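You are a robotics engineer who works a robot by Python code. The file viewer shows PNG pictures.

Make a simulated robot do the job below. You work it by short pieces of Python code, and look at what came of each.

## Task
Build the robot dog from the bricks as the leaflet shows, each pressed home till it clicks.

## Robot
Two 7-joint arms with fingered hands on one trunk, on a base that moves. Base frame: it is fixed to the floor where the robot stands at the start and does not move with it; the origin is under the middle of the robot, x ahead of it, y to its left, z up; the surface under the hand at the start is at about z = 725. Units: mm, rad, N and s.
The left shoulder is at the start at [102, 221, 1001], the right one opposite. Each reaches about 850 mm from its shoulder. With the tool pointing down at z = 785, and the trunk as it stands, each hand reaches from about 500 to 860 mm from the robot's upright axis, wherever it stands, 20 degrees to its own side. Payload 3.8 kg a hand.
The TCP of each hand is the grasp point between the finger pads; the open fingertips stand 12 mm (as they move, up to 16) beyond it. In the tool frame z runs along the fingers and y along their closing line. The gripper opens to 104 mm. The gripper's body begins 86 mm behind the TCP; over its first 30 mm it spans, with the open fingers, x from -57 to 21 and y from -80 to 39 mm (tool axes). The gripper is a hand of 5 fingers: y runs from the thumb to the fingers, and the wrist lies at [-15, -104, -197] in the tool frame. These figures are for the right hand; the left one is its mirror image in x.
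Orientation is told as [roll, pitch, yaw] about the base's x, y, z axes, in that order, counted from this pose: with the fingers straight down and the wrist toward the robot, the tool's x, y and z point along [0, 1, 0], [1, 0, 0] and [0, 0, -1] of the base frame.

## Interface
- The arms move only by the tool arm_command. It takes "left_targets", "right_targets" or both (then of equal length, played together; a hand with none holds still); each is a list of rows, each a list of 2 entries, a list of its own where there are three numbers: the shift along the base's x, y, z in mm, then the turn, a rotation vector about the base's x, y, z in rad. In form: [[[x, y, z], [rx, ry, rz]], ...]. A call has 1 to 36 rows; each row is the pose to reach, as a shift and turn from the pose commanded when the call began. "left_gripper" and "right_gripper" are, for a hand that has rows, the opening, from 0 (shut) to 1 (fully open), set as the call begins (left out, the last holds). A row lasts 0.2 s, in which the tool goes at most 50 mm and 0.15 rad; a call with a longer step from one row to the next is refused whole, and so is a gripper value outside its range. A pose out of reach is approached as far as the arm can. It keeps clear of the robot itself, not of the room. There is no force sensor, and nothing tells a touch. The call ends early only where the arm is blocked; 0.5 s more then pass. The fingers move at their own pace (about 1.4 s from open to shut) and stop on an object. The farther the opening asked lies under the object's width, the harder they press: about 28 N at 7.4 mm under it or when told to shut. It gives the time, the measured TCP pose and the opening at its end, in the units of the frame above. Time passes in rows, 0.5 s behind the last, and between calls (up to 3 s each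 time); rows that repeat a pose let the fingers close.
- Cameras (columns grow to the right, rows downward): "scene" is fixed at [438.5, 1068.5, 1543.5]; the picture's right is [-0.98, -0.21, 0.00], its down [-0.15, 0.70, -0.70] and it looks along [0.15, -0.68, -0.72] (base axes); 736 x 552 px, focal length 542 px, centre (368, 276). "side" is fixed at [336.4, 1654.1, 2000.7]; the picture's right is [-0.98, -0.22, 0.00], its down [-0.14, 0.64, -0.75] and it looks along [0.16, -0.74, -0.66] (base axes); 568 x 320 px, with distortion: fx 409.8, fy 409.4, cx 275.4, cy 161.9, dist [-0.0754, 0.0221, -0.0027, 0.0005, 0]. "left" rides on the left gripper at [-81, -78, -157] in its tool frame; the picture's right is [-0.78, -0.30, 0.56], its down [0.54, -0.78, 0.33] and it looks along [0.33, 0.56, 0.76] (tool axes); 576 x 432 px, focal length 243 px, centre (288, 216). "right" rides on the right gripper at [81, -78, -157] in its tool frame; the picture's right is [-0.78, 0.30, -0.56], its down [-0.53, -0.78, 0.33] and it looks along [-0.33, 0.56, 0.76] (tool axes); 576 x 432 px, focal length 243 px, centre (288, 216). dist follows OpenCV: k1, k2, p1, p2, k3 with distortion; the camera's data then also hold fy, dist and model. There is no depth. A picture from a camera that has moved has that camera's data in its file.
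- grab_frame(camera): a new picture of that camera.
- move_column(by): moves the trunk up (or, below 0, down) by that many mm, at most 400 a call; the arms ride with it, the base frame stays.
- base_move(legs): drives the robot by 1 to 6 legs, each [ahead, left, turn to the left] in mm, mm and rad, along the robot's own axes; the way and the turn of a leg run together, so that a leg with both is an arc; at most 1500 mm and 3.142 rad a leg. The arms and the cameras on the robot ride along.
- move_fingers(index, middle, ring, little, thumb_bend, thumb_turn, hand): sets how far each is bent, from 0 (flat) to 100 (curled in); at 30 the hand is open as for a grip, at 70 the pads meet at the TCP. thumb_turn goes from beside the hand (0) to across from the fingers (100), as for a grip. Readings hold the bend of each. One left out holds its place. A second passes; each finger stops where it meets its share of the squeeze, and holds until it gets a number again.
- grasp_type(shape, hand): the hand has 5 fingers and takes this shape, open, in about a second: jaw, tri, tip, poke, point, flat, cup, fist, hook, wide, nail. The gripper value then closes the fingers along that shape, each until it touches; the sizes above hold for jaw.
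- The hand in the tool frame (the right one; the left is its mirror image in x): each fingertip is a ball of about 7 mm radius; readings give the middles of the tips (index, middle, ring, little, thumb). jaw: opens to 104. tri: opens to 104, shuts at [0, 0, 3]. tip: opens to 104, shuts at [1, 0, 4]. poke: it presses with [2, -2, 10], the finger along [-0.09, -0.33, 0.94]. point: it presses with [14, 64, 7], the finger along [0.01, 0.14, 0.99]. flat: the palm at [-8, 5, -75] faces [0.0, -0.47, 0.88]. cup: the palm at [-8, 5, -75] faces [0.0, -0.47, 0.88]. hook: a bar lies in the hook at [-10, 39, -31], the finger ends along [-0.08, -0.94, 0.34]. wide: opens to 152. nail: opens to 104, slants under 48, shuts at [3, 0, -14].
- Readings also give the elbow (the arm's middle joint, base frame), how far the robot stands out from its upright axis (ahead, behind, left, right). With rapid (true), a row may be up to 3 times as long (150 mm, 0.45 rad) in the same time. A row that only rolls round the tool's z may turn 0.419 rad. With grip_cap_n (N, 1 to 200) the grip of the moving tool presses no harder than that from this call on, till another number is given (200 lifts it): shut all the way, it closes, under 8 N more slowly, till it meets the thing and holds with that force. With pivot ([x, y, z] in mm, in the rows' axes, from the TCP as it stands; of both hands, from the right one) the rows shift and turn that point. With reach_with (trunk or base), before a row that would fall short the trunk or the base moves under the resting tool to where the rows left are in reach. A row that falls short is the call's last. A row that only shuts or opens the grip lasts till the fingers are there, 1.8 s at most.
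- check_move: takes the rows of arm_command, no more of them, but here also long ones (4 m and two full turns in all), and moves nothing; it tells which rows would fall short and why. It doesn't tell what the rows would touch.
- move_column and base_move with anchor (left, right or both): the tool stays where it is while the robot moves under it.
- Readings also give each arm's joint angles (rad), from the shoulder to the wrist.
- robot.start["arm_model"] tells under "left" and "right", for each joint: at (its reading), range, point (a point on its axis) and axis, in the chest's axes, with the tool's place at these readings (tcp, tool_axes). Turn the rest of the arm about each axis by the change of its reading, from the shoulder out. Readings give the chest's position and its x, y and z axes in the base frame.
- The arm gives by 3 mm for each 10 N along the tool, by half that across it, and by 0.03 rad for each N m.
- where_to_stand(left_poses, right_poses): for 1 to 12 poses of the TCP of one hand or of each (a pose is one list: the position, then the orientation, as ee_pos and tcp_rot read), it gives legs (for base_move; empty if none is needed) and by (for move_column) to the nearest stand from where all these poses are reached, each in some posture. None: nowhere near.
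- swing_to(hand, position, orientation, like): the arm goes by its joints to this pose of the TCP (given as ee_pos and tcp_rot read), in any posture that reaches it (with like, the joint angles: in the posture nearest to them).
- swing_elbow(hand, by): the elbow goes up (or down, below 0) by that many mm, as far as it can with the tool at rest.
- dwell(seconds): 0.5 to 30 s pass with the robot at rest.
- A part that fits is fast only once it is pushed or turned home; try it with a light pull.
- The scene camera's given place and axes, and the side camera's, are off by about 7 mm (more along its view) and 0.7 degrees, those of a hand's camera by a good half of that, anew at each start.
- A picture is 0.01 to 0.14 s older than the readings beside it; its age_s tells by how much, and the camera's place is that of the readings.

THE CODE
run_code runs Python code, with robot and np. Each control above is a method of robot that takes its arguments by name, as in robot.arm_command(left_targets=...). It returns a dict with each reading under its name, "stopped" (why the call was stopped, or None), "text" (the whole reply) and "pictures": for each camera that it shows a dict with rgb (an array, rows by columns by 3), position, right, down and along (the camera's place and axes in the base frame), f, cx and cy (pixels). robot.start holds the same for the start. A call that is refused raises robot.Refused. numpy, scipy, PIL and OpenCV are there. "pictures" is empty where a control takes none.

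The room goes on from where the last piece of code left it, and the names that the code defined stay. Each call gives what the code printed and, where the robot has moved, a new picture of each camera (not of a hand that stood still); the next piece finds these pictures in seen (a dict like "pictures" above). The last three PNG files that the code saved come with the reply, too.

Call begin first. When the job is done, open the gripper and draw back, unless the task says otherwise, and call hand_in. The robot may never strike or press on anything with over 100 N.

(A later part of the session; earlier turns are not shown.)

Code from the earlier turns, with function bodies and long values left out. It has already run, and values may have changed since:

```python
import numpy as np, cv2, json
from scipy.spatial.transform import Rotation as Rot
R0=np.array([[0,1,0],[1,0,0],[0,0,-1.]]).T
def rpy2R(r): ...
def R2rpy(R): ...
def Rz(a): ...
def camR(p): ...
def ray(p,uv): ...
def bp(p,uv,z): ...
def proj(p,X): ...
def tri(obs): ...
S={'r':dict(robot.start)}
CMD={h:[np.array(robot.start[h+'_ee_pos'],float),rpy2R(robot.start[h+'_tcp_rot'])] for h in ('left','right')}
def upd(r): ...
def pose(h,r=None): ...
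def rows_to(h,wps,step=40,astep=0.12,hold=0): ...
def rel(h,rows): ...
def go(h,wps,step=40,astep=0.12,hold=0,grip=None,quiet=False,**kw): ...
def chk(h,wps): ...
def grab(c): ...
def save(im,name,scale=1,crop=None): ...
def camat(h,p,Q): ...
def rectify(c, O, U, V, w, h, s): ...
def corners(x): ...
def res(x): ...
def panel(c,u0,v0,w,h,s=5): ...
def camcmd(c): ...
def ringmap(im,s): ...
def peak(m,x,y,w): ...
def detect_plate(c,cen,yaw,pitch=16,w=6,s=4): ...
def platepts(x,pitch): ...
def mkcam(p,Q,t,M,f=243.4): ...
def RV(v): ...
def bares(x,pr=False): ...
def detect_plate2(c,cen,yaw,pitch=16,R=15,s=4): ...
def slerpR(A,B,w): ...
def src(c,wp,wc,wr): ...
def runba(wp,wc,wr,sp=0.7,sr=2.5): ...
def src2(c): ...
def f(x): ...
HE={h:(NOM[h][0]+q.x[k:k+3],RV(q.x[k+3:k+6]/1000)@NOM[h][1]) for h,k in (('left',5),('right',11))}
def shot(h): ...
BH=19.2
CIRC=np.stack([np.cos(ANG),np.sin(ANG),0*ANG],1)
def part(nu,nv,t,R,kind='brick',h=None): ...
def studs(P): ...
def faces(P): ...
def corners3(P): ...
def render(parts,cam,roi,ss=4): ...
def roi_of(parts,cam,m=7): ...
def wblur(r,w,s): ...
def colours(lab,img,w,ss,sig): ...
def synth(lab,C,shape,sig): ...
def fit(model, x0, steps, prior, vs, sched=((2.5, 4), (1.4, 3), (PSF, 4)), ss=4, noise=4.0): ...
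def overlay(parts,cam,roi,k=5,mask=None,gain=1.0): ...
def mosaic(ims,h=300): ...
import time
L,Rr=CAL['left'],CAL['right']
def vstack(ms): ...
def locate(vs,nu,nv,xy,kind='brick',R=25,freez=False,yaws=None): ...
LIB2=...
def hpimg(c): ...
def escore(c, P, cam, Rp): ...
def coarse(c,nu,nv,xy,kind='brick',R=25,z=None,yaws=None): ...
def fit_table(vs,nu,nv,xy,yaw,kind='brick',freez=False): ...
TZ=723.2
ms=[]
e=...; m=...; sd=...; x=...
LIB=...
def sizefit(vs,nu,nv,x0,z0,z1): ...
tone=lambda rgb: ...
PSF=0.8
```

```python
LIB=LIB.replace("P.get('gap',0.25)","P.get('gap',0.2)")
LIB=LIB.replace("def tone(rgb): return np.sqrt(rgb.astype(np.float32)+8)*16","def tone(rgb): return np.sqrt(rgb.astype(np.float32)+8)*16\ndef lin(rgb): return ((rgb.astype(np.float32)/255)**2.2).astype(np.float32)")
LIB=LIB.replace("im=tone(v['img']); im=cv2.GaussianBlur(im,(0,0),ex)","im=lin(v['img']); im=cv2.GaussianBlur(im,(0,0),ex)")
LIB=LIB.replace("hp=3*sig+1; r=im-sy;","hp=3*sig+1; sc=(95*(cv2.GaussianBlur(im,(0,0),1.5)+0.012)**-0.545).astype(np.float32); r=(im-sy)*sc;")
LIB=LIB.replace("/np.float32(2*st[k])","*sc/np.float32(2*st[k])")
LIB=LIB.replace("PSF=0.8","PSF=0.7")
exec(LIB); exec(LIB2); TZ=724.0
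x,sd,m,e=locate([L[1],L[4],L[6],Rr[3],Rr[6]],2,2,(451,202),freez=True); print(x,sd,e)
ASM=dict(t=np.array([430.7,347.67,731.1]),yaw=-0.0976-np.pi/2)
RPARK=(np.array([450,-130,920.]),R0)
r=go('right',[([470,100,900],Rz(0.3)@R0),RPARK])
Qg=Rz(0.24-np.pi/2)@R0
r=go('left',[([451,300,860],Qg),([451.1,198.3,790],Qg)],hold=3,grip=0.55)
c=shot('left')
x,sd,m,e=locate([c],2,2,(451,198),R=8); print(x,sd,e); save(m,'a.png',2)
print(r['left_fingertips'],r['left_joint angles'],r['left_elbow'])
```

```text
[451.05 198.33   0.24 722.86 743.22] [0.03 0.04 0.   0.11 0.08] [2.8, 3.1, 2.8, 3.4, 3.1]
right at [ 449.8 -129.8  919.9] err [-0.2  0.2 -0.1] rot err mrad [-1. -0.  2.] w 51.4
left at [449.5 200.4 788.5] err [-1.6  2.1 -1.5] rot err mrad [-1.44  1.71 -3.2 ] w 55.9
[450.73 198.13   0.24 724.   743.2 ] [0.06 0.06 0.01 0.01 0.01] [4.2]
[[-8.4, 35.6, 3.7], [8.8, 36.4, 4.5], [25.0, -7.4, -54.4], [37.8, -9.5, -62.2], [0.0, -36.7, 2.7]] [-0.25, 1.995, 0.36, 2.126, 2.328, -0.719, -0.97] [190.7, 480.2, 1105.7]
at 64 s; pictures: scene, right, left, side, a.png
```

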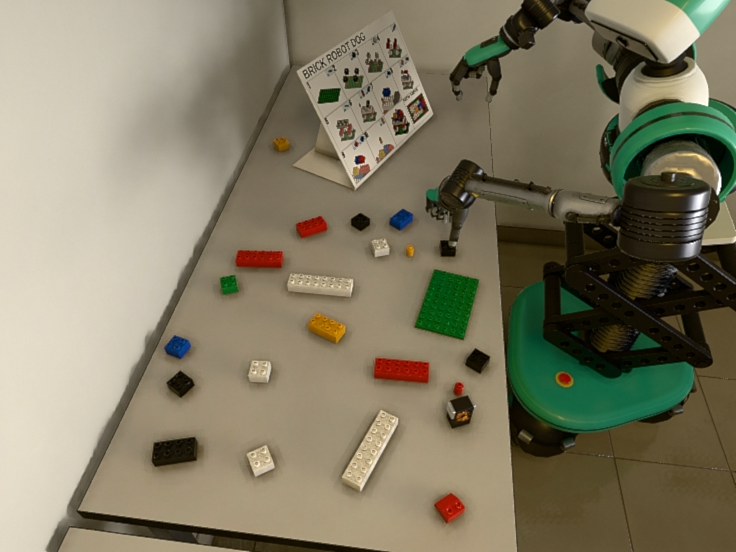

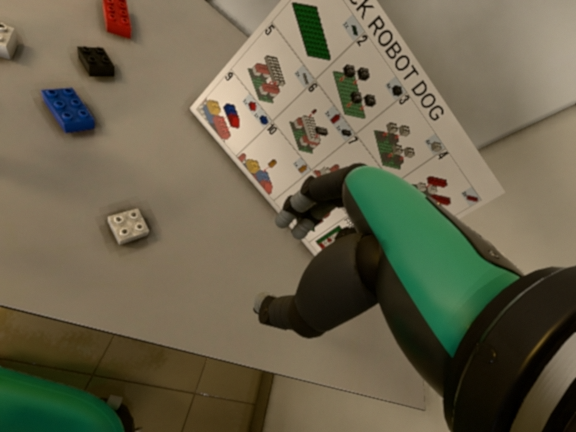

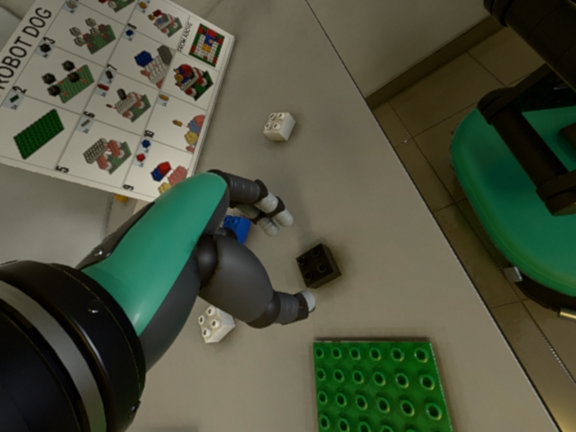

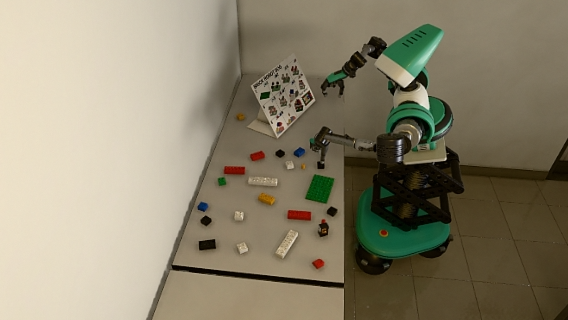

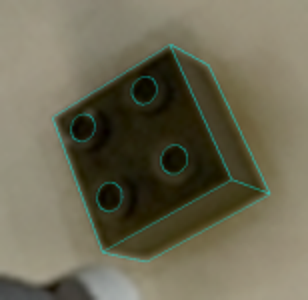

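```python
def setgrip(h,g,n=1,**kw):
    p,Q=CMD[h]; r=upd(robot.arm_command(**{h+'_targets':[[[0,0,0],[0,0,0]]]*n,h+'_gripper':g},**kw)); return r
r=go('left',[([451.0,198.0,742.5],Qg)],step=15,hold=2)
c1=shot('left')
r=setgrip('left',0.0,4); print(r['left_width'],r['left_fingertips'],r['left_ee_pos'],r['left_tcp_rot'])
c2=shot('left')
r=go('left',[([451.0,198.0,790],Qg)],step=15,hold=2);print(r['left_width'],r['left_fingertips'])
c3=shot('left')
save(np.hstack([cv2.resize((255*(c['rgb'][190:330,220:350]/255.)**0.7).astype(np.uint8),None,fx=3,fy=3,interpolation=cv2.INTER_CUBIC) for c in (c1,c2,c3)]),'a.png')
```

```text
left at [450.8 201.  742. ] err [-0.2  3.  -0.5] rot err mrad [-1.44  1.71 -3.2 ] w 55.9
0.0 [[-9.8, 1.9, 3.9], [10.1, 0.5, 1.7], [25.6, -7.1, -60.5], [35.6, -7.0, -67.2], [0.0, -1.0, 0.8]] [451.0, 201.0, 742.1] [-0.002, -0.001, -1.334]
left at [450.1 198.4 789.2] err [-0.9  0.4 -0.8] rot err mrad [-1.44  1.71 -3.2 ] w 0.0
0.0 [[-9.8, 1.9, 3.9], [10.1, 0.5, 1.7], [25.2, -6.1, -65.4], [37.0, -4.9, -70.5], [0.1, 1.0, 1.3]]
at 70 s; pictures: scene, left, side, a.png
```

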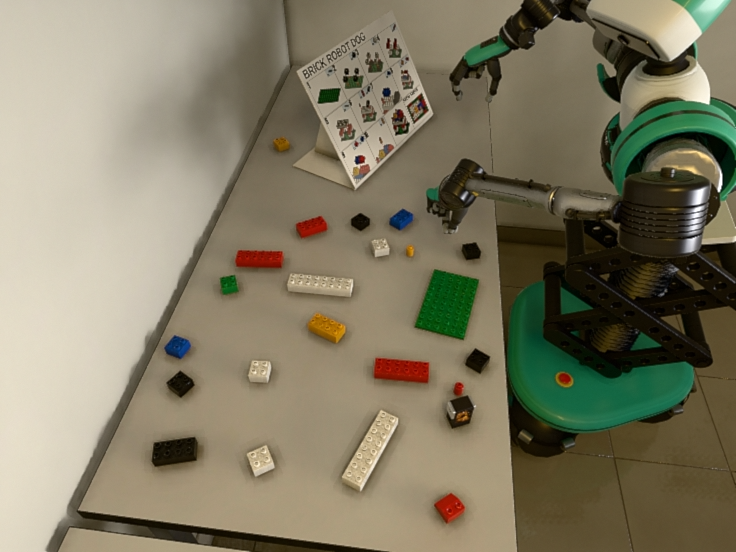

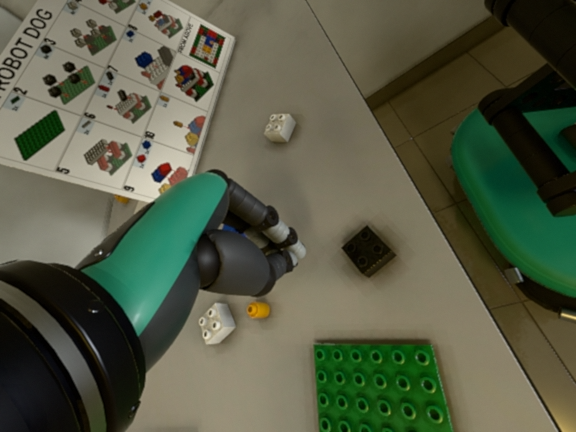

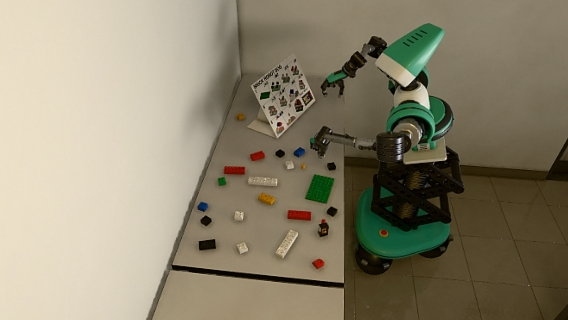

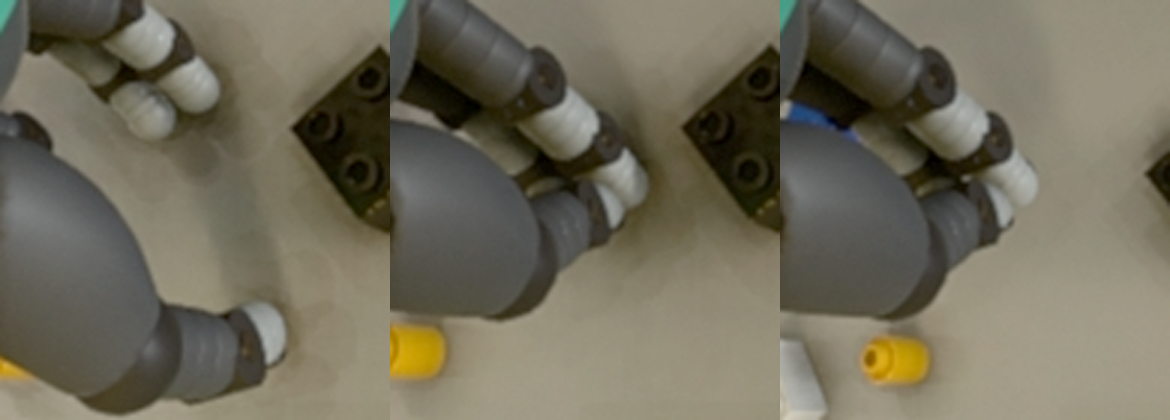

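```python
print(S['r']['text'])
for cc in (c1,c2,c3):
    X=bp(cc['cam'],(368,250),736) if cc is c3 else X0 if False else bp(c3['cam'],(368,250),736)
    x,sd,m,e=locate([cc],2,2,X[:2],R=12); print(x,e)
```

```text
clock: 69.6
left_ee_pos: [450.1, 198.4, 789.2]
left_tcp_rot: [-0.002, -0.001, -1.334]
left_width: 0.0
left_shape: tri
left_bend: [71.0, 72.0, 100.0, 100.0, 75.0, 100.0]
left_fingertips: [[-9.8, 1.9, 3.9], [10.1, 0.5, 1.7], [25.2, -6.1, -65.4], [37.0, -4.9, -70.5], [0.1, 1.0, 1.3]]
left_joint angles: [-0.264, 2.007, 0.36, 2.122, 2.34, -0.705, -0.977]
left_elbow: [190.6, 480.3, 1110.0]
right_ee_pos: [449.8, -130.1, 919.8]
right_tcp_rot: [-0.001, 0.0, 0.002]
right_width: 51.4
right_shape: tri
right_bend: [50.0, 51.0, 95.0, 96.0, 50.0, 100.0]
right_fingertips: [[8.8, 33.4, 4.0], [-9.7, 33.0, 3.0], [-24.8, -6.5, -54.2], [-36.0, -8.2, -61.2], [0.1, -32.5, 3.6]]
right_joint angles: [2.03, 1.038, -1.325, 2.41, -1.874, 1.627, -1.812]
right_elbow: [269.4, -455.1, 1045.3]
left joints allow a turn about the tool's z of: [2.793, -0.524]
trunk travel left (down, up): [-109.0, 347.0]
robot x, y, heading: [-1.8, -0.7, -0.004]
stands out: [517.0, 316.0, 560.0, 520.0]
chest position: [59.8, 0.2, 1026.0]
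chest axes: [[0.9517, 0.0, -0.3071], [0.0, 1.0, 0.0], [0.3071, 0.0, 0.9517]]
[400.87 195.35   0.45 724.   743.2 ] [2.7]
[400.84 195.23   0.46 724.   743.2 ] [2.5]
[400.23 195.46   0.45 724.   743.2 ] [3.3]
at 70 s; pictures: none, as the robot has not moved
```

```python
Qg=Rz(0.455-np.pi/2)@R0
t=chk('left',[([400.8,195.0,790],Qg),([400.8,195,742],Qg)]); print(t[:200])
if t.startswith('every'):
    r=go('left',[([400.8,194.5,790],Qg)],hold=5,grip=0.55)
    for z in (790,765,742.5):
        if z<790: r=go('left',[([400.8,194.5,z],Qg)],step=8,hold=2)
        c=shot('left'); x,sd,m,e=locate([c],2,2,(400.8,195.3),R=8,yaws=[0.45]); print(x,e,c['tp'][0],r['left_elbow'])
    save(m,'a.png',2)
```

```text
every row is in reach
left fingertips at the last pose, as now bent (base frame): [[393.0, 189.0, 739.0], [410.0, 200.0, 741.0], [421.0, 211.0, 808.0], [432.0, 216.0, 812.0], [401.0, 195.0, 742.0]]
left at [400.3 194.6 789.4] err [-0.5  0.1 -0.6] rot err mrad [-3.61 -3.99 -0.2 ] w 56.7
[400.32 196.27   0.45 724.   743.2 ] [4.2] [400.39 194.65 789.65] [140.4, 485.2, 1129.7]
left at [401.9 194.1 765.4] err [ 1.1 -0.4  0.4] rot err mrad [-3.61 -3.99 -0.2 ] w 56.7
[401.24 195.39   0.44 724.   743.2 ] [4.1] [401.38 194.44 764.9 ] [153.8, 489.6, 1123.8]
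left at [401.4 196.3 741.7] err [ 0.6  1.8 -0.8] rot err mrad [-1.82 -3.11 -0.2 ] w 56.7
[400.27 195.8    0.43 724.   743.2 ] [3.6] [400.93 195.75 742.31] [167.1, 484.5, 1122.3]
at 74 s; pictures: scene, left, side, a.png
```

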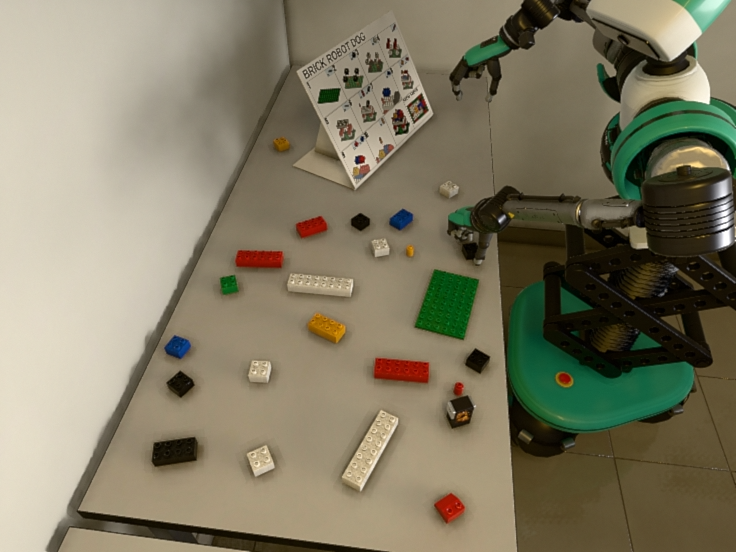

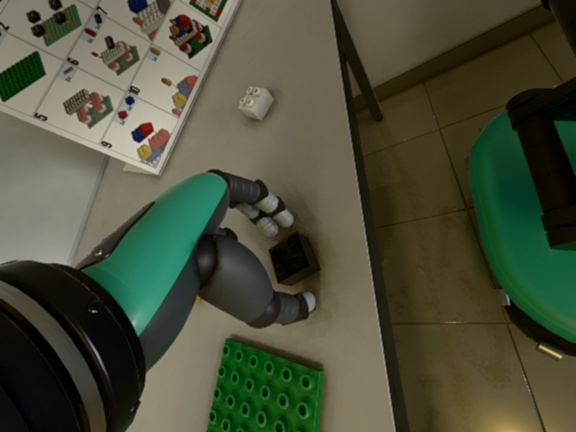

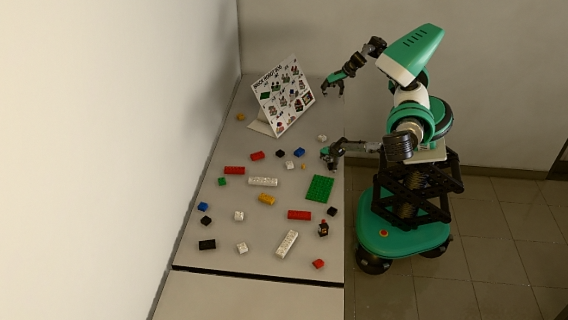

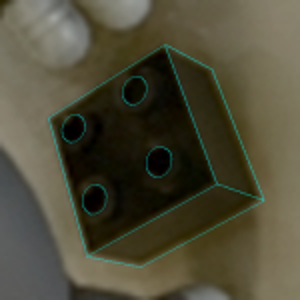

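```python
c1=c
r=setgrip('left',0.0,4); print(r['left_width'],r['left_fingertips'],r['left_ee_pos'],r['left_tcp_rot'])
c2=shot('left')
r=go('left',[([400.8,194.5,790],Qg)],step=12,hold=2);print(r['left_width'],r['left_fingertips'])
c3=shot('left')
def crops(cs,box=(220,190,350,330),k=3): return np.hstack([cv2.resize((255*(c['rgb'][box[1]:box[3],box[0]:box[2]]/255.)**0.65).astype(np.uint8),None,fx=k,fy=k,interpolation=cv2.INTER_CUBIC) for c in cs])
save(crops([c1,c2,c3],(240,205,335,310),4),'a.png')
```

```text
21.4 [[-9.4, 18.0, 4.0], [9.4, 19.1, 4.3], [24.9, -6.1, -62.5], [35.6, -6.6, -69.9], [0.7, -21.9, 3.0]] [401.4, 196.2, 741.9] [0.002, -0.003, -1.116]
left at [402.3 194.9 790.1] err [1.5 0.4 0.1] rot err mrad [-1.82 -3.11 -0.2 ] w 21.4
21.4 [[-9.4, 18.0, 4.0], [9.4, 19.1, 4.3], [24.7, -5.0, -65.5], [37.7, -6.3, -69.8], [0.7, -21.9, 3.0]]
at 77 s; pictures: scene, left, side, a.png
```

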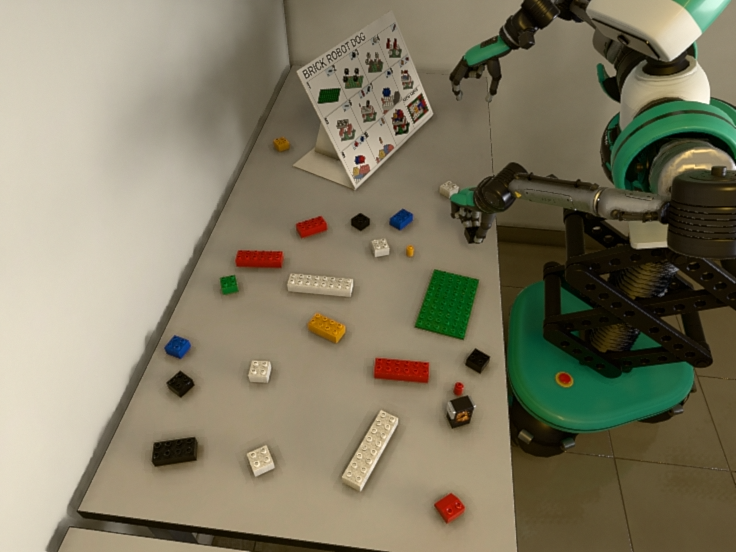

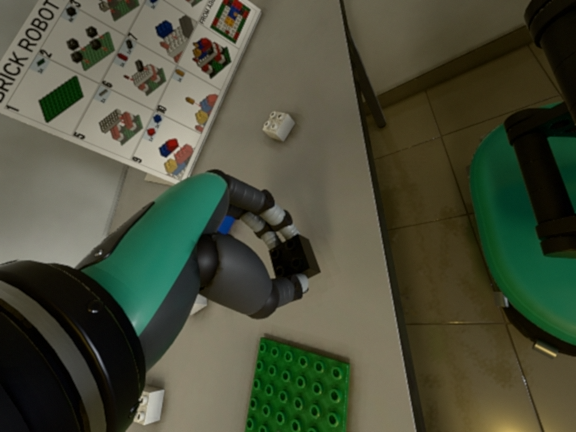

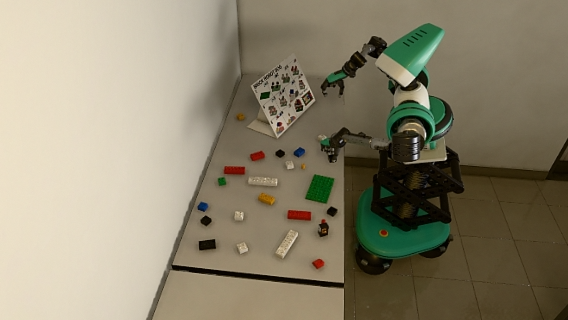

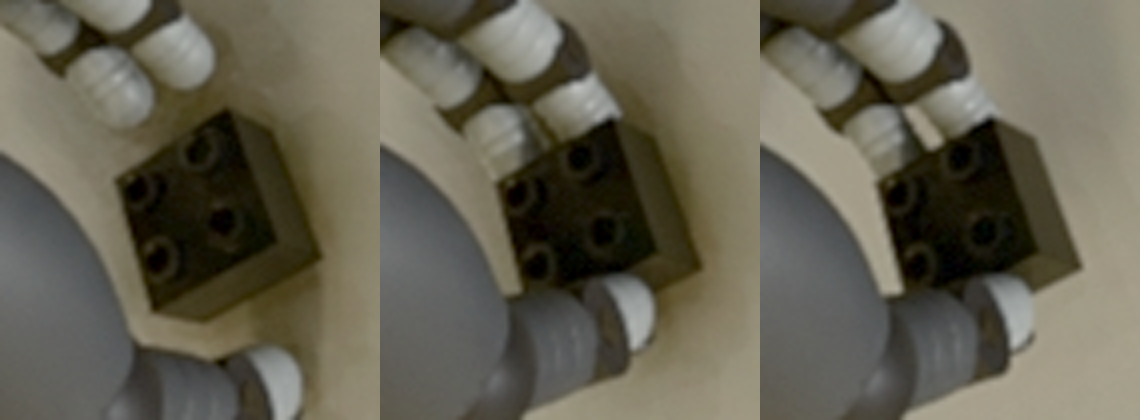

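```python
tg=np.array([430,340,745.])
tipsR=np.array(S['r']['right_fingertips'])
for off in [(-60,-250,170),(-100,-230,140),(0,-260,150)]:
  for yaw in (0.0,0.3,0.6):
    for ro,pi in ((0,-0.3),(0,-0.6),(0.3,-0.5),(-0.3,-0.5)):
        Q=rpy2R([ro,pi,yaw]); p=tg+off-Q@HE['right'][0]; cam=mkcam(p,Q,*HE['right']); W=p+tipsR@Q.T
        u=proj(cam,tg)
        if 60<u[0]<200 and 70<u[1]<330: print(off,yaw,ro,pi,'tcp',p,'px',u,'minz %.0f maxy %.0f'%(W[:,2].min(),W[:,1].max()),'wrist',p+Q@[-15,-104,-197])
```

```text
(-60, -250, 170) 0.6 0.3 -0.5 tcp [506.18 151.75 801.23] px [ 73.4  190.74] minz 783 maxy 177 wrist [399.1   -9.4  912.64]
(-100, -230, 140) 0.6 0.3 -0.5 tcp [466.18 171.75 771.23] px [132.4 173.9] minz 753 maxy 197 wrist [359.1   10.6  882.64]
at 77 s; pictures: none, as the robot has not moved
```

```python
def obs_pose(tg,off,px,phi):
    cp=np.array(tg,float)+off; d=-np.array(off,float); d/=np.linalg.norm(d)
    t,M=HE['right']; dt=M@np.array([(px[0]-288)/243.4,(px[1]-216)/243.4,1]); dt/=np.linalg.norm(dt)
    Qn=rpy2R([0.2,-0.5,0.6]); a=Qn@dt; ax=np.cross(a,d); Q=RV(ax/np.linalg.norm(ax)*np.arccos(a@d))@Qn
    Q=RV(d*phi)@Q; return cp-Q@t,Q
for off in [(-60,-230,150)]:
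  for px in [(90,130),(90,220)]:
    for phi in (-0.9,-0.6,-0.3,0,0.3):
        p,Q=obs_pose(tg,off,px,phi); W=p+tipsR@Q.T
        print(off,px,phi,'tcp',p,'rpy',R2rpy(Q),'minz %.0f maxy %.0f'%(W[:,2].min(),W[:,1].max()),'wrist',p+Q@[-15,-104,-197],chk('right',[(p,Q)])[:130].split('\n')[0])
```

```text
(-60, -230, 150) (90, 130) -0.9 tcp [524.02 213.84 866.75] rpy [-0.66 -0.53  1.58] minz 848 maxy 247 wrist [415.74  40.62 956.87] every row is in reach
(-60, -230, 150) (90, 130) -0.6 tcp [527.95 191.55 834.15] rpy [-0.37 -0.55  1.27] minz 814 maxy 224 wrist [416.96  29.68 940.58] every row is in reach
(-60, -230, 150) (90, 130) -0.3 tcp [520.31 171.7  800.64] rpy [-0.08 -0.5   0.96] minz 782 maxy 202 wrist [412.45  20.06 924.03] every row is in reach
(-60, -230, 150) (90, 130) 0 tcp [501.78 156.05 769.23] rpy [ 0.16 -0.38  0.69] minz 754 maxy 184 wrist [402.63  12.63 908.7 ] every row is in reach
(-60, -230, 150) (90, 130) 0.3 tcp [474.01 146.   742.72] rpy [ 0.36 -0.21  0.47] minz 733 maxy 170 wrist [388.36   8.04 895.96] every row is in reach
(-60, -230, 150) (90, 220) -0.9 tcp [499.8  244.7  877.38] rpy [-0.57 -0.72  1.71] minz 854 maxy 274 wrist [433.29  40.57 938.67] every row is in reach
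(-60, -230, 150) (90, 220) -0.6 tcp [512.39 224.71 851.77] rpy [-0.23 -0.77  1.32] minz 827 maxy 254 wrist [429.44  28.5  918.62] every row is in reach
(-60, -230, 150) (90, 220) -0.3 tcp [515.07 205.25 822.99] rpy [ 0.11 -0.72  0.92] minz 799 maxy 232 wrist [419.01  18.84 899.64] every row is in reach
(-60, -230, 150) (90, 220) 0 tcp [507.6  188.04 793.62] rpy [ 0.38 -0.59  0.6 ] minz 773 maxy 212 wrist [402.93  12.45 883.41] every row is in reach
(-60, -230, 150) (90, 220) 0.3 tcp [490.65 174.63 766.28] rpy [ 0.57 -0.4   0.34] minz 751 maxy 194 wrist [382.64   9.91 871.4 ] right hand would fall short: row 1 (row 1: joint 5 at its end (1 is at the shoulder); short by 48.0 mm and 0.105 rad; another post
at 77 s; pictures: scene, side
```

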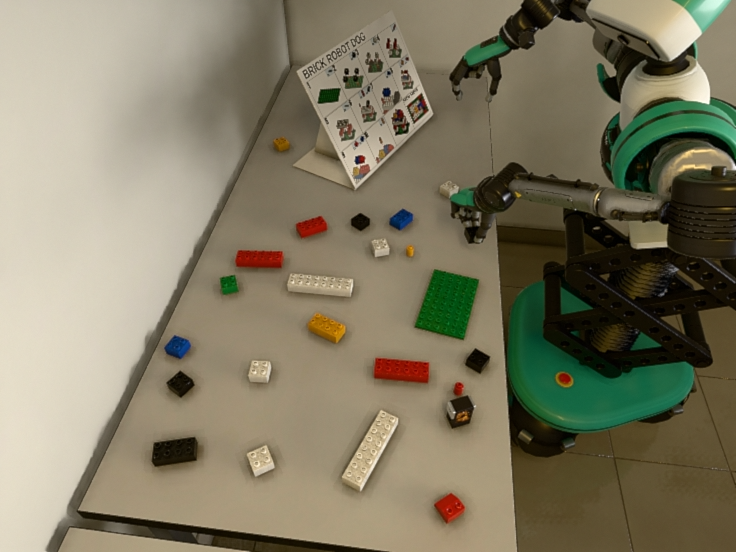

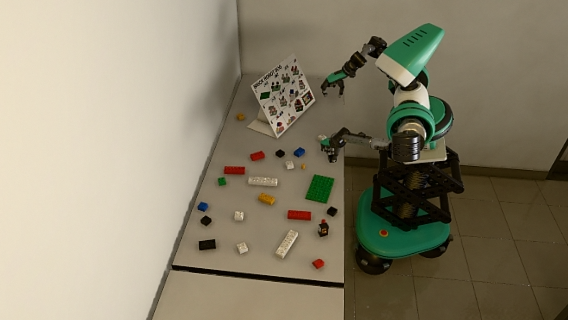

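```python
LIB3=r'''
def AR(A=None):
    A=A or ASM; return Rz(A['yaw'])
def slot(u,v,lev): return np.array([(u-4.5)*16,(v-2.5)*16,lev*BH])
def a2w(X): return ASM['t']+np.asarray(X)@AR().T
def xf(P,t,R):
    q=dict(P); q['t']=t+R@P['t']; q['R']=R@P['R']; return q
def camx(cam,t,R):
    # camera expressed in frame (t,R)
    d=dict(cam); d['position']=R.T@(cam['position']-t)
    for k in ('right','down','along'): d[k]=R.T@cam[k]
    return d
def capsules(h,tips,shape='tri'):
    sg=1 if h=='left' else -1; m=np.array([sg,1,1.]); C=[]
    th=tips[4]; C+=[(th,th+[0,-14,-17],8.5,10),(th+[0,-14,-17],np.array([3*sg,th[1]*0.5-38,-48]),11,14),(np.array([3*sg,th[1]*0.5-38,-48]),np.array([5*sg,-45,-110.]),19,24)]
    for i in range(4):
        t=tips[i]; kn=np.array([(-8+17*i)*sg,25,-85.])
        if t[2]>-30:
            a=t+[0,max(0,14-t[1]*0.25),-24]; b=np.array([(t[0]+kn[0])/2,max(t[1]*0.6+22,a[1]*0.8),-50]); C+=[(t,a,8.5,9.5),(a,b,9.5,11),(b,kn,11,13)]
        else:
            b=np.array([kn[0],25,-42.]); C+=[(t,b,11,14),(b,kn,14,14)]
    C+=[(np.array([12*sg,0,-100.]),np.array([15*sg,-60,-150.]),36,40)]
    return C
STATIC=np.array([(0,255),(75,258),(148,196),(188,168),(226,164),(240,228),(266,250),(280,275),(277,305),(255,333),(203,312),(153,378),(146,432),(0,432)])
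def handmasks(c,cam,hands,depth=None):
    # hands: list of (name,(p,Q),tips) in the frame of cam; returns front, all
    H,Wd=c['rgb'].shape[:2]; fr=np.zeros((H,Wd),np.uint8); al=fr.copy()
    W=np.array([cam['right'],cam['down'],cam['along']]).T
    for h,(p,Q),tips in hands:
        for a,b,ra,rb in capsules(h,tips)[:(-1 if h==c['hand'] else None)]:
            for s in np.linspace(0,1,7):
                X=p+Q@(a+(b-a)*s); r=ra+(rb-ra)*s; q=(X-cam['position'])@W
                if q[2]<40: continue
                d=(X-cam['position']); dn=np.linalg.norm(d); d/=dn; e1=np.cross(d,[0,0,1.]); e1/=np.linalg.norm(e1); e2=np.cross(d,e1)
                u=np.clip(proj(cam,X+r*(CIRC[:,:1]*e1+CIRC[:,1:2]*e2))-0.5,-2000,2000).round().astype(np.int32)
                cv2.fillConvexPoly(al,u,1)
                if depth is None or dn<depth: cv2.fillConvexPoly(fr,u,1)
    st=STATIC.copy()
    if c['hand']=='right': st[:,0]=576-st[:,0]
    cv2.fillPoly(fr,[st],1); cv2.fillPoly(al,[st],1)
    return fr>0,al>0
def silh(P,cam,dil=0):
    H,Wd=cam['rgb'].shape[:2]; m=(render(P,cam,(0,0,Wd,H),1)>0).astype(np.uint8)
    if dil>0: m=cv2.dilate(m,np.ones((2*dil+1,)*2,np.uint8))
    if dil<0: m=cv2.erode(m,np.ones((-2*dil+1,)*2,np.uint8))
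    return m>0
def fitcam(c,parts,piv,mask,search=0,pri=(3,3,2,0.004,0.004,0.02),sched=((1.1,2),(PSF,4))):
    # pose of the assembly as seen from this picture; returns t,R (world as this camera has it)
    t0,Ra=ASM['t'].copy(),AR(); pw=t0+Ra@piv
    if search:
        cc=dict(rgb=c['rgb'],mask=mask); best=(-1,)
        for dy in ([0] if search<6 else np.arange(-0.06,0.061,0.02)):
            Rr_=Rz(dy)@Ra; cam=camx(c['cam'],pw-Rr_@piv,Rr_); u0=proj(cam,piv); Rp=int(search)
            sc=escore(cc,parts,cam,Rp); j,i=np.unravel_index(sc.argmax(),sc.shape)
            if sc[j,i]>best[0]: best=(sc[j,i],Rr_,bp(c['cam'],u0+[i-Rp,j-Rp],pw[2]))
        Ra=best[1]; pw=best[2]
    def T(x):
        R=RV(x[3:])@Ra; return pw+x[:3]-R@piv,R
    cam0=camx(c['cam'],*T(np.zeros(6)))
    V=[dict(img=c['rgb'],roi=roi_of(parts,cam0,5),mask=mask)]
    x,sd=fit(lambda x:[(parts,camx(c['cam'],*T(x)))],np.zeros(6),[.4,.4,.4,.006,.006,.006],pri,V,sched=sched,ss=3)
    return T(x),V[0]
def measure(cs,held,inh,hand='left',search=3,pri=(2.5,2.5,1.5,0.04,0.04,0.05),show=True):
    # cs: shots (holder first); held: part template; inh: (t,R) of the brick in the tool frame. Returns brick pose in the assembly frame
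    hs=[(c['hand'],c['tp'],c['tips']) for c in cs]
    p,Q=cs[0]['tp']; Bw=dict(held,t=p+Q@inh[0],R=Q@inh[1],ord=1); piv=AR().T@(Bw['t']-ASM['t']); piv[2]=min(piv[2],max(P['t'][2]+P['h'] for P in BUILT))
    cams=[];Ts=[];ov=[];masks=[]
    for c in cs:
        fr,al=handmasks(c,c['cam'],hs,np.linalg.norm(Bw['t']+[0,0,12]-c['cam']['position']))
        m=~(cv2.dilate(al.astype(np.uint8),np.ones((3,3),np.uint8))>0)&~silh([Bw],c['cam'],4)
        T,v=fitcam(c,BUILT,piv,m,search); Ts.append(T); cams.append(camx(c['cam'],*T)); c['ea']=v['e']
        masks.append(~fr&~(al&~silh([Bw],c['cam'],-1)))
    t,R=Ts[0]; b0=R.T@(Bw['t']-t); Rb0=R.T@Bw['R']; cz=np.array([0,0,13.])
    def B(x):
        Rb=RV(x[3:])@Rb0; return dict(held,t=b0+Rb0@cz+x[:3]-Rb@cz,R=Rb,ord=1)
    V=[dict(img=c['rgb'],roi=roi_of([B(np.zeros(6))],cam,5),mask=m) for c,cam,m in zip(cs,cams,masks)]
    x,sd=fit(lambda x:[(BUILT+[B(x)],cam) for cam in cams],np.zeros(6),[.4,.4,.4,.02,.02,.02],pri,V,sched=((1.1,3),(PSF,5)))
    Bf=B(x); tw=t+R@Bf['t']; Rw=R@Bf['R']
    out=dict(t=Bf['t'],R=Bf['R'],sd=sd,x=x,inh=(Q.T@(tw-p),Q.T@Rw),T=Ts,e=[round(v['e'],1) for v in V]+[round(c['ea'],1) for c in cs],cams=cams,tp=(p,Q))
    if show:
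        ims=[]
        for cam,m in zip(cams,masks):
            ims.append(overlay(BUILT+[Bf],cam,roi_of([Bf],cam,28),5,m))
        out['im']=mosaic(ims,400)
    return out
def report(M,tgt,tyaw=0):
    d=M['t']-tgt; rv=Rot.from_matrix(M['R']@Rz(tyaw).T).as_rotvec()
    print('brick-target',d,'rot mrad',(rv*1000).round(),'sd',M['sd'][:3],'dx',M['x'][:3],'e',M['e'],'asm',[(T[0]-ASM['t']).round(1).tolist()+[round(1000*Rot.from_matrix(T[1]@AR().T).as_rotvec()[2])] for T in M['T']])
    return d,rv
'''
exec(LIB3)
PLATE=part(10,6,[0,0,-6.4],np.eye(3),h=6.4); BUILT=[PLATE]
# brick in hand: pose in tool frame
FL=np.array([[0,1,0],[1,0,0],[0,0,-1.]])  # brick x along tool y
p,Q=c1['tp']; inh=(Q.T@(np.array([400.5,195.7,TZ])-p)+[0,-1.2,0],FL.copy()); print(inh[0])
held=part(2,2,[0,0,0],np.eye(3))
def tool_for(tgt,tyaw,inh):
    Rw=AR()@Rz(tyaw); Q=Rw@inh[1].T; return a2w(tgt)-Q@inh[0],Q
tgt=slot(7.5,4.5,0)
p,Q=tool_for(tgt+[0,0,25],0,inh); print(p,R2rpy(Q))
r=go('left',[(p+[0,0,25],Q),(p,Q)],hold=2)
OBS=obs_pose(tg,(-60,-230,150),(90,130),-0.3)
r=go('right',[([480,60,900],Rz(0.5)@R0),(OBS[0]+[0,0,50],OBS[1]),OBS],hold=2,grip=0.1)
cs=[shot('left'),shot('right')]
t0=time.time(); M=measure(cs,held,inh); report(M,tgt); print(time.time()-t0,M['inh']); save(M['im'],'a.png')
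```

```text
[-0.46 -1.41 18.31]
[458.19 295.33 774.41] [ 0.    0.   -1.67]
left at [457.4 294.9 776.1] err [-0.79 -0.43  1.69] rot err mrad [ 1.19  1.89 -2.6 ] w 21.4
right at [520.2 171.  801.3] err [-0.11 -0.7   0.66] rot err mrad [-1.09  1.48  1.69] w 9.7
brick-target [-0.64 -0.26 26.77] rot mrad [ 13. -35. -47.] sd [0.19 0.16 0.2 ] dx [-1.42 -0.65  1.74] e [1.3, 5.6, 3.2, 8.1] asm [[-0.2, -0.2, 1.1, -1], [-0.1, -0.9, 0.2, -2]]
3.27868914604187 (array([-0.75, -2.32, 16.58]), array([[-0.05,  1.  , -0.03],
       [ 1.  ,  0.05, -0.04],
       [-0.04, -0.03, -1.  ]]))
at 82 s; pictures: scene, right, left, side, a.png
```

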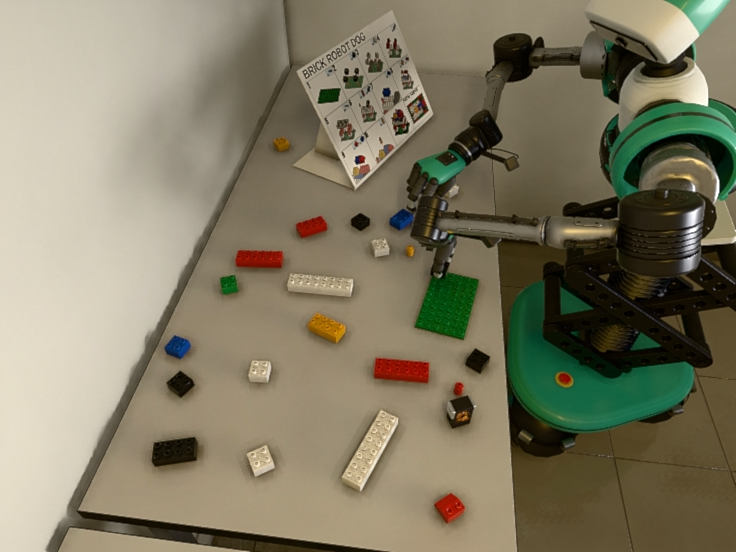

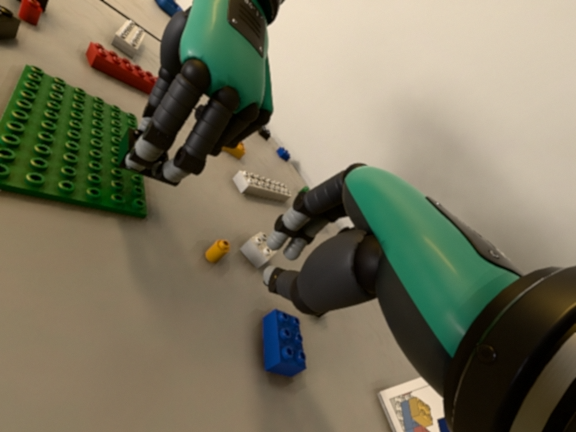

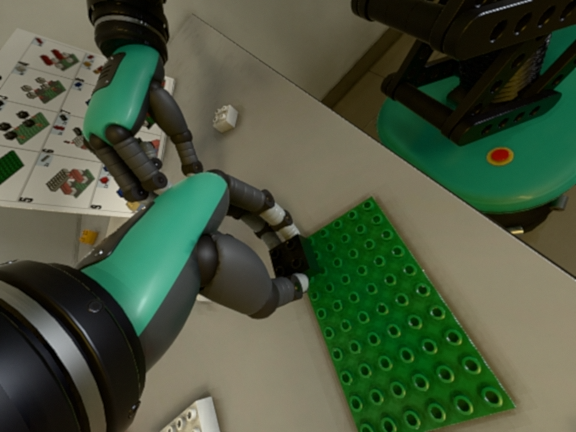

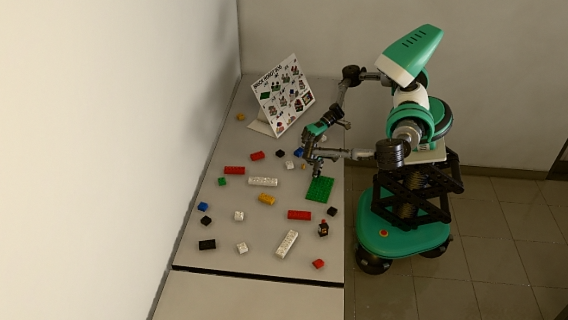

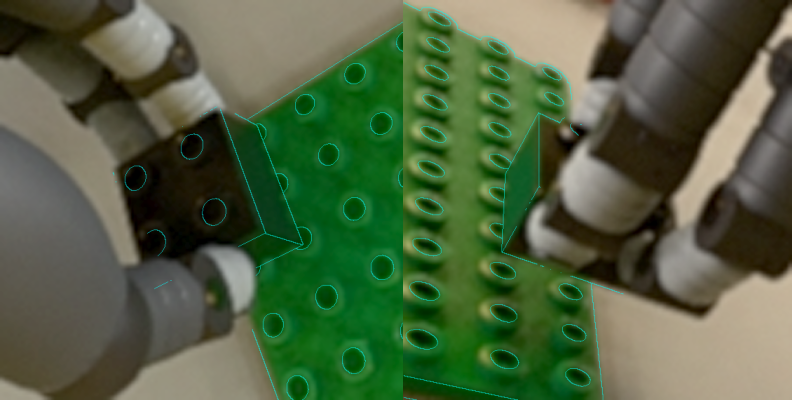

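```python
LIB4=r'''
def inhand(cl,held,inh,pri=(2.5,2.5,1.0,0.04,0.04,0.08),extra=()):
    # cl: holder's pictures; everything in the tool frame. extra: (shot, cam in tool frame)
    h=cl[0]['hand']; I=(np.zeros(3),np.eye(3)); cz=np.array([0,0,13.])
    def B(x):
        Rb=RV(x[3:])@inh[1]; return dict(held,t=inh[0]+inh[1]@cz+x[:3]-Rb@cz,R=Rb)
    cams=[];V=[]
    for c,cam in [(c,mkcam(*I,*HE[h])) for c in cl]+list(extra):
        cam=dict(cam,rgb=c['rgb']); B0=B(np.zeros(6))
        fr,al=handmasks(c,cam,[(h,I,cl[-1]['tips'])],np.linalg.norm(B0['t']+[0,0,-12]-cam['position']))
        m=~fr&~(al&~silh([B0],cam,-1)); cams.append(cam); V.append(dict(img=c['rgb'],roi=roi_of([B0],cam,7),mask=m))
    x,sd=fit(lambda x:[([B(x)],cam) for cam in cams],np.zeros(6),[.4,.4,.4,.02,.02,.02],pri,V,sched=((1.3,3),(PSF,7)))
    Bf=B(x); im=mosaic([overlay([Bf],cam,roi_of([Bf],cam,12),6,v['mask']) for cam,v in zip(cams,V)],300)
    print('in hand',Bf['t'],'rot mrad',(Rot.from_matrix(Bf['R']@held.get('FL',FL).T).as_rotvec()*1000).round(),'sd',sd[:3],(sd[3:]*1000).round(),'e',[round(v['e'],1) for v in V])
    return (Bf['t'],Bf['R']),im
'''
exec(LIB4)
print(Rot.from_matrix(M['inh'][1]@FL.T).as_rotvec()*1000)
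ims=[]
for cc in (c1,c2,c3):
    ih,im=inhand([cc],held,inh); ims.append(im)
save(np.hstack(ims),'a.png')
```

```text
[-38.73  31.46  45.96]
in hand [-1.39 -0.74 17.57] rot mrad [ -2. -33.  33.] sd [0.28 0.3  0.55] [18. 19. 11.] e [2.6]
in hand [-1.2  -2.15 17.4 ] rot mrad [  0. -25.  47.] sd [0.31 0.32 0.65] [27. 27. 14.] e [2.1]
in hand [ 0.74 -1.02 19.04] rot mrad [-6. 17. 46.] sd [0.28 0.32 0.66] [20. 19. 10.] e [1.0]
at 82 s; pictures: a.png
```

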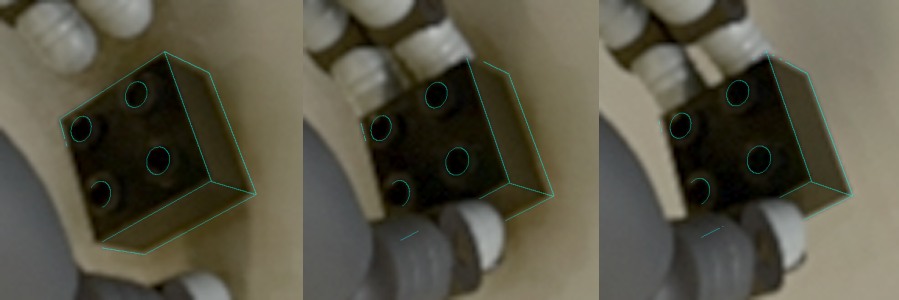

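```python
t,R=M['T'][0]; p,Q=M['tp']; ims=[]
for z in (16.5,18.3):
    ray_=(ih[0]-HE['left'][0]); tt=ih[0]+ray_*(z-ih[0][2])/ray_[2]
    Bf=dict(held,t=R.T@(p+Q@tt-t),R=R.T@Q@RV([0,0,0.046])@FL,ord=1); print(tt,Bf['t']-tgt)
    ims.append(overlay([Bf],M['cams'][1],(108,115,190,195),7))
a=cv2.resize((255*(cs[1]['rgb'][115:195,108:190]/255.)**0.6).astype(np.uint8),None,fx=7,fy=7,interpolation=cv2.INTER_CUBIC)
save(mosaic(ims+[a],420),'a.png')
```

```text
[-0.43 -2.16 16.5 ] [-0.48  0.05 26.84]
[ 0.4  -1.35 18.3 ] [ 0.32  0.85 25.02]
at 82 s; pictures: a.png
```

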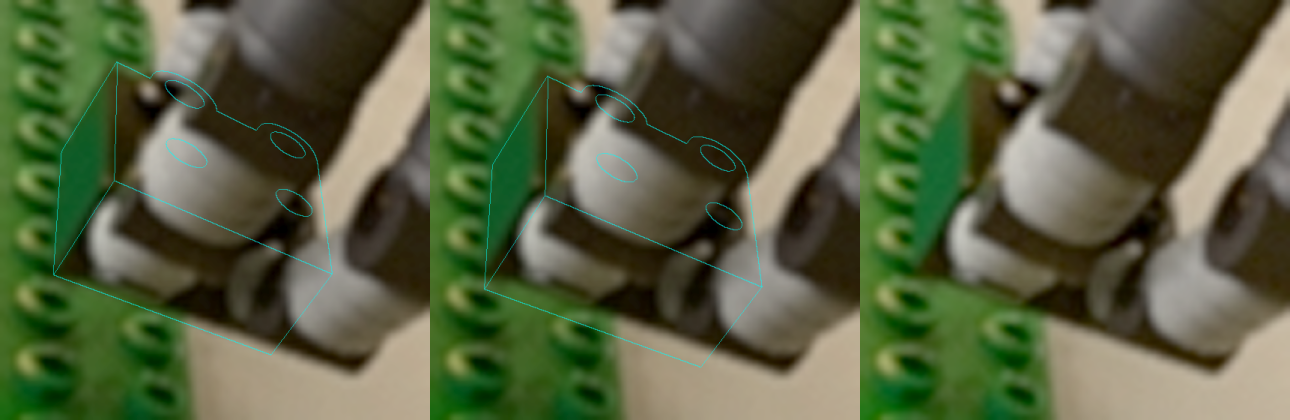

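```python
LIB5=r'''
def where(held,inh,h='left',search=0,others=()):
    c=shot(h); p,Q=c['tp']; Bw=dict(held,t=p+Q@inh[0],R=Q@inh[1],ord=1); piv=AR().T@(Bw['t']-ASM['t']); piv[2]=min(piv[2],max(P['t'][2]+P['h'] for P in BUILT))
    fr,al=handmasks(c,c['cam'],[(h,c['tp'],c['tips'])])
    m=~(cv2.dilate(al.astype(np.uint8),np.ones((3,3),np.uint8))>0)&~silh([Bw],c['cam'],4)
    (t,R),v=fitcam(c,BUILT,piv,m,search)
    return dict(t=R.T@(Bw['t']-t),R=R.T@Bw['R'],T=(t,R),c=c,e=v['e'],cam=camx(c['cam'],t,R),m=m)
def err(W,tgt,tyaw):
    return W['t']-tgt,Rot.from_matrix(W['R']@Rz(tyaw).T).as_rotvec()
def servo(held,inh,tgt,tyaw,h='left',tol=0.25,n=4,search=3):
    for i in range(n):
        W=where(held,inh,h,search if i==0 else 0); d,rv=err(W,tgt,tyaw)
        print(' servo',d,(rv*1000).round(),'e %.1f'%W['e'],'asm',(W['T'][0]-ASM['t']).round(1))
        if (np.abs(d[:2]).max()<tol and abs(d[2])<0.8 and np.abs(rv).max()<(0.008 if held['nu']*held['nv']<9 else 0.004)) or i==n-1: break
        assert np.abs(d).max()<8 and np.abs(rv).max()<0.15
        p,Q=CMD[h]; Ra=AR(); b=p+Q@inh[0]-Ra@d; Q2=RV(-Ra@rv)@Q
        go(h,[(b-Q2@inh[0],Q2)],hold=1,quiet=True)
    return W
def dz(h,d,step=2,hold=1,**kw):
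    p,Q=CMD[h]; return go(h,[(p+[0,0,d],Q)],step=step,hold=hold,quiet=True,**kw)
'''
exec(LIB5)
inh=(np.array([-0.35,-2.1,16.7]),RV([0,0,0.046])@FL)
p,Q=tool_for(tgt+[0,0,8],0,inh); r=go('left',[(p,Q)],step=8,hold=2)
W=servo(held,inh,tgt+[0,0,7],0)
z=W['t'][2]-tgt[2]
for i in range(5):
    r=dz('left',-1.5); z-=1.5
    W=where(held,inh); d,rv=err(W,tgt,0); print('cmd z %.1f'%z,d,(rv*1000).round(),r['left_fingertips'][0],r['left_fingertips'][4])
cs=[shot('left'),shot('right')]; M=measure(cs,held,inh); report(M,tgt); save(M['im'],'a.png')
```

```text
left at [458.1 294.1 757.5] err [-0.01 -0.56  1.7 ] rot err mrad [-0.79  4.05 -3.61] w 21.4
 servo [ 0.48 -0.32 -0.  ] [-23.   6.  -1.] e 2.7 asm [ 0.5 -0.1  0.9]
 servo [-0.64  0.04  0.67] [12. -5. -0.] e 3.0 asm [ 0.2 -0.1  0.4]
 servo [ 0.12  0.23 -0.39] [-3.  3.  0.] e 3.2 asm [0.1 0.  0.1]
cmd z 5.1 [-0.07  0.32  5.24] [-3.  0. -0.] [-8.4, 18.0, 3.0] [0.7, -21.9, 3.0]
cmd z 3.6 [-0.17  0.05  4.18] [-1.  1. -4.] [-8.4, 18.0, 3.0] [0.7, -21.9, 3.0]
cmd z 2.1 [-0.16  0.28  3.51] [-1.  1. -4.] [-8.4, 18.0, 3.0] [0.7, -21.9, 3.0]
cmd z 0.6 [-0.08  0.45  3.18] [ 4. -1. -5.] [-8.4, 18.0, 3.0] [0.7, -21.9, 3.0]
cmd z -0.9 [0.02 0.06 2.79] [ 8. -1. -5.] [-8.4, 18.0, 3.0] [0.7, -21.9, 3.0]
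brick-target [-0.48  0.52  2.8 ] rot mrad [51. 33. 24.] sd [0.3  0.23 0.31] dx [-0.06 -0.33  0.2 ] e [1.1, 3.3, 2.8, 6.3] asm [[-0.3, 0.2, -0.3, 4], [0.4, -1.5, 0.1, 2]]
at 87 s; pictures: scene, left, side, a.png
```

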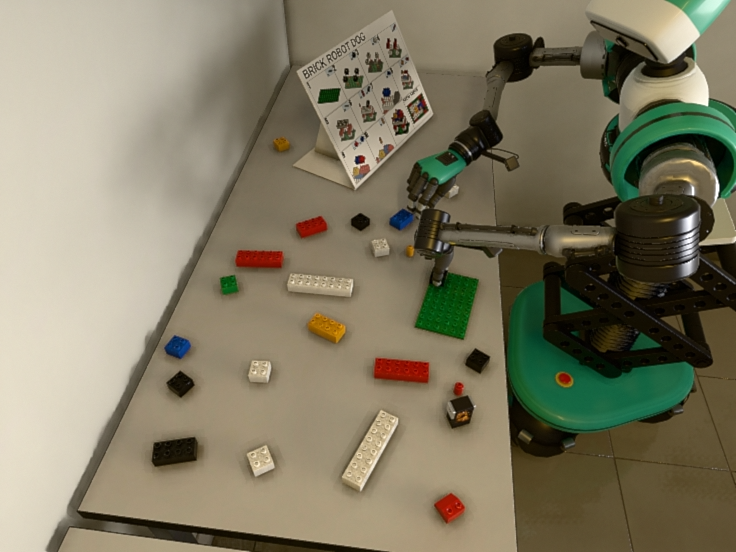

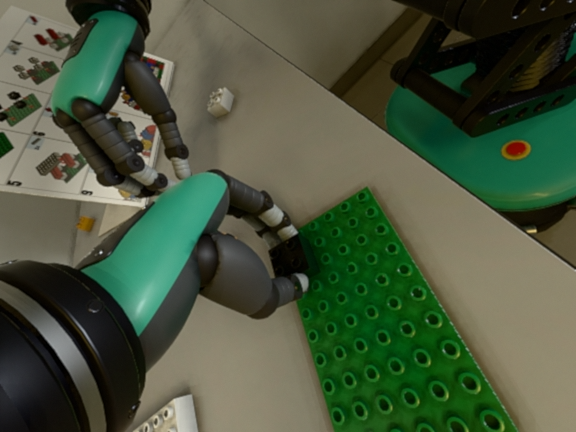

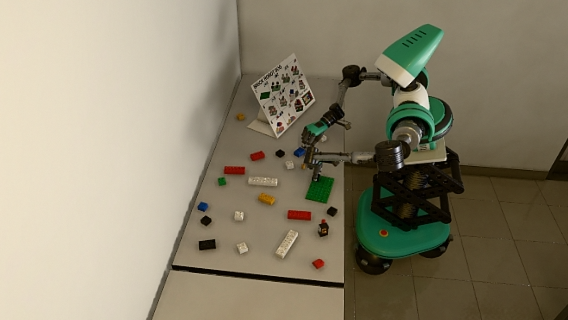

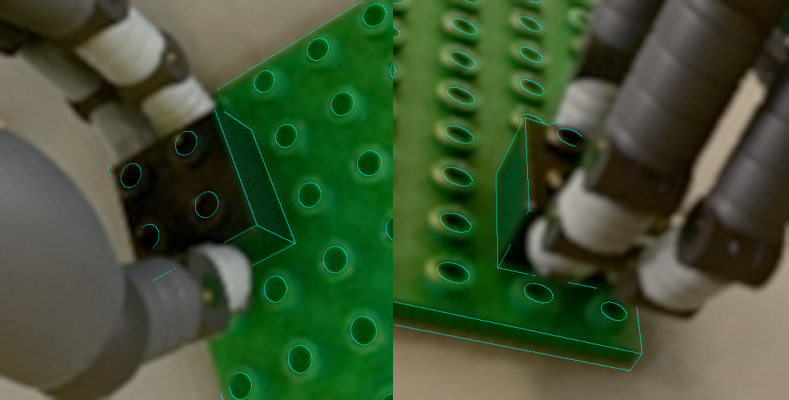

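```python
for i in range(5):
    r=dz('left',-1.5); z-=1.5
    W=where(held,inh); d,rv=err(W,tgt,0); print('cmd z %.1f'%z,d,(rv*1000).round(),r['left_fingertips'][0],r['left_fingertips'][4],r['stopped'])
cs=[shot('left'),shot('right')]; M=measure(cs,held,inh); report(M,tgt); save(M['im'],'a.png')
```

```text
cmd z -2.4 [0.01 0.44 0.64] [-1.  3. -6.] [-8.4, 18.0, 3.0] [0.7, -21.9, 3.0] None
cmd z -3.9 [-0.02  0.45  0.26] [ 2.  1. -6.] [-8.4, 18.0, 3.0] [0.7, -21.9, 3.0] None
cmd z -5.4 [-0.08  0.14  0.21] [ 7. -2. -6.] [-8.4, 18.0, 3.0] [0.7, -21.9, 3.0] None
cmd z -6.9 [ 0.19  0.29 -0.53] [ 3. -1. -7.] [-8.0, 16.8, 4.1] [0.7, -21.9, 3.0] None
cmd z -8.4 [ 0.21  0.23 -0.15] [12. -6. -7.] [-8.0, 16.8, 4.1] [0.7, -21.9, 3.0] None
brick-target [-0.36  0.33 -0.53] rot mrad [ 6. 21.  4.] sd [0.35 0.24 0.35] dx [-0.33  0.15  0.28] e [1.1, 3.0, 2.9, 7.3] asm [[0.7, -0.5, -1.0, 3], [0.6, -1.8, 0.2, 2]]
at 90 s; pictures: scene, left, side, a.png
```

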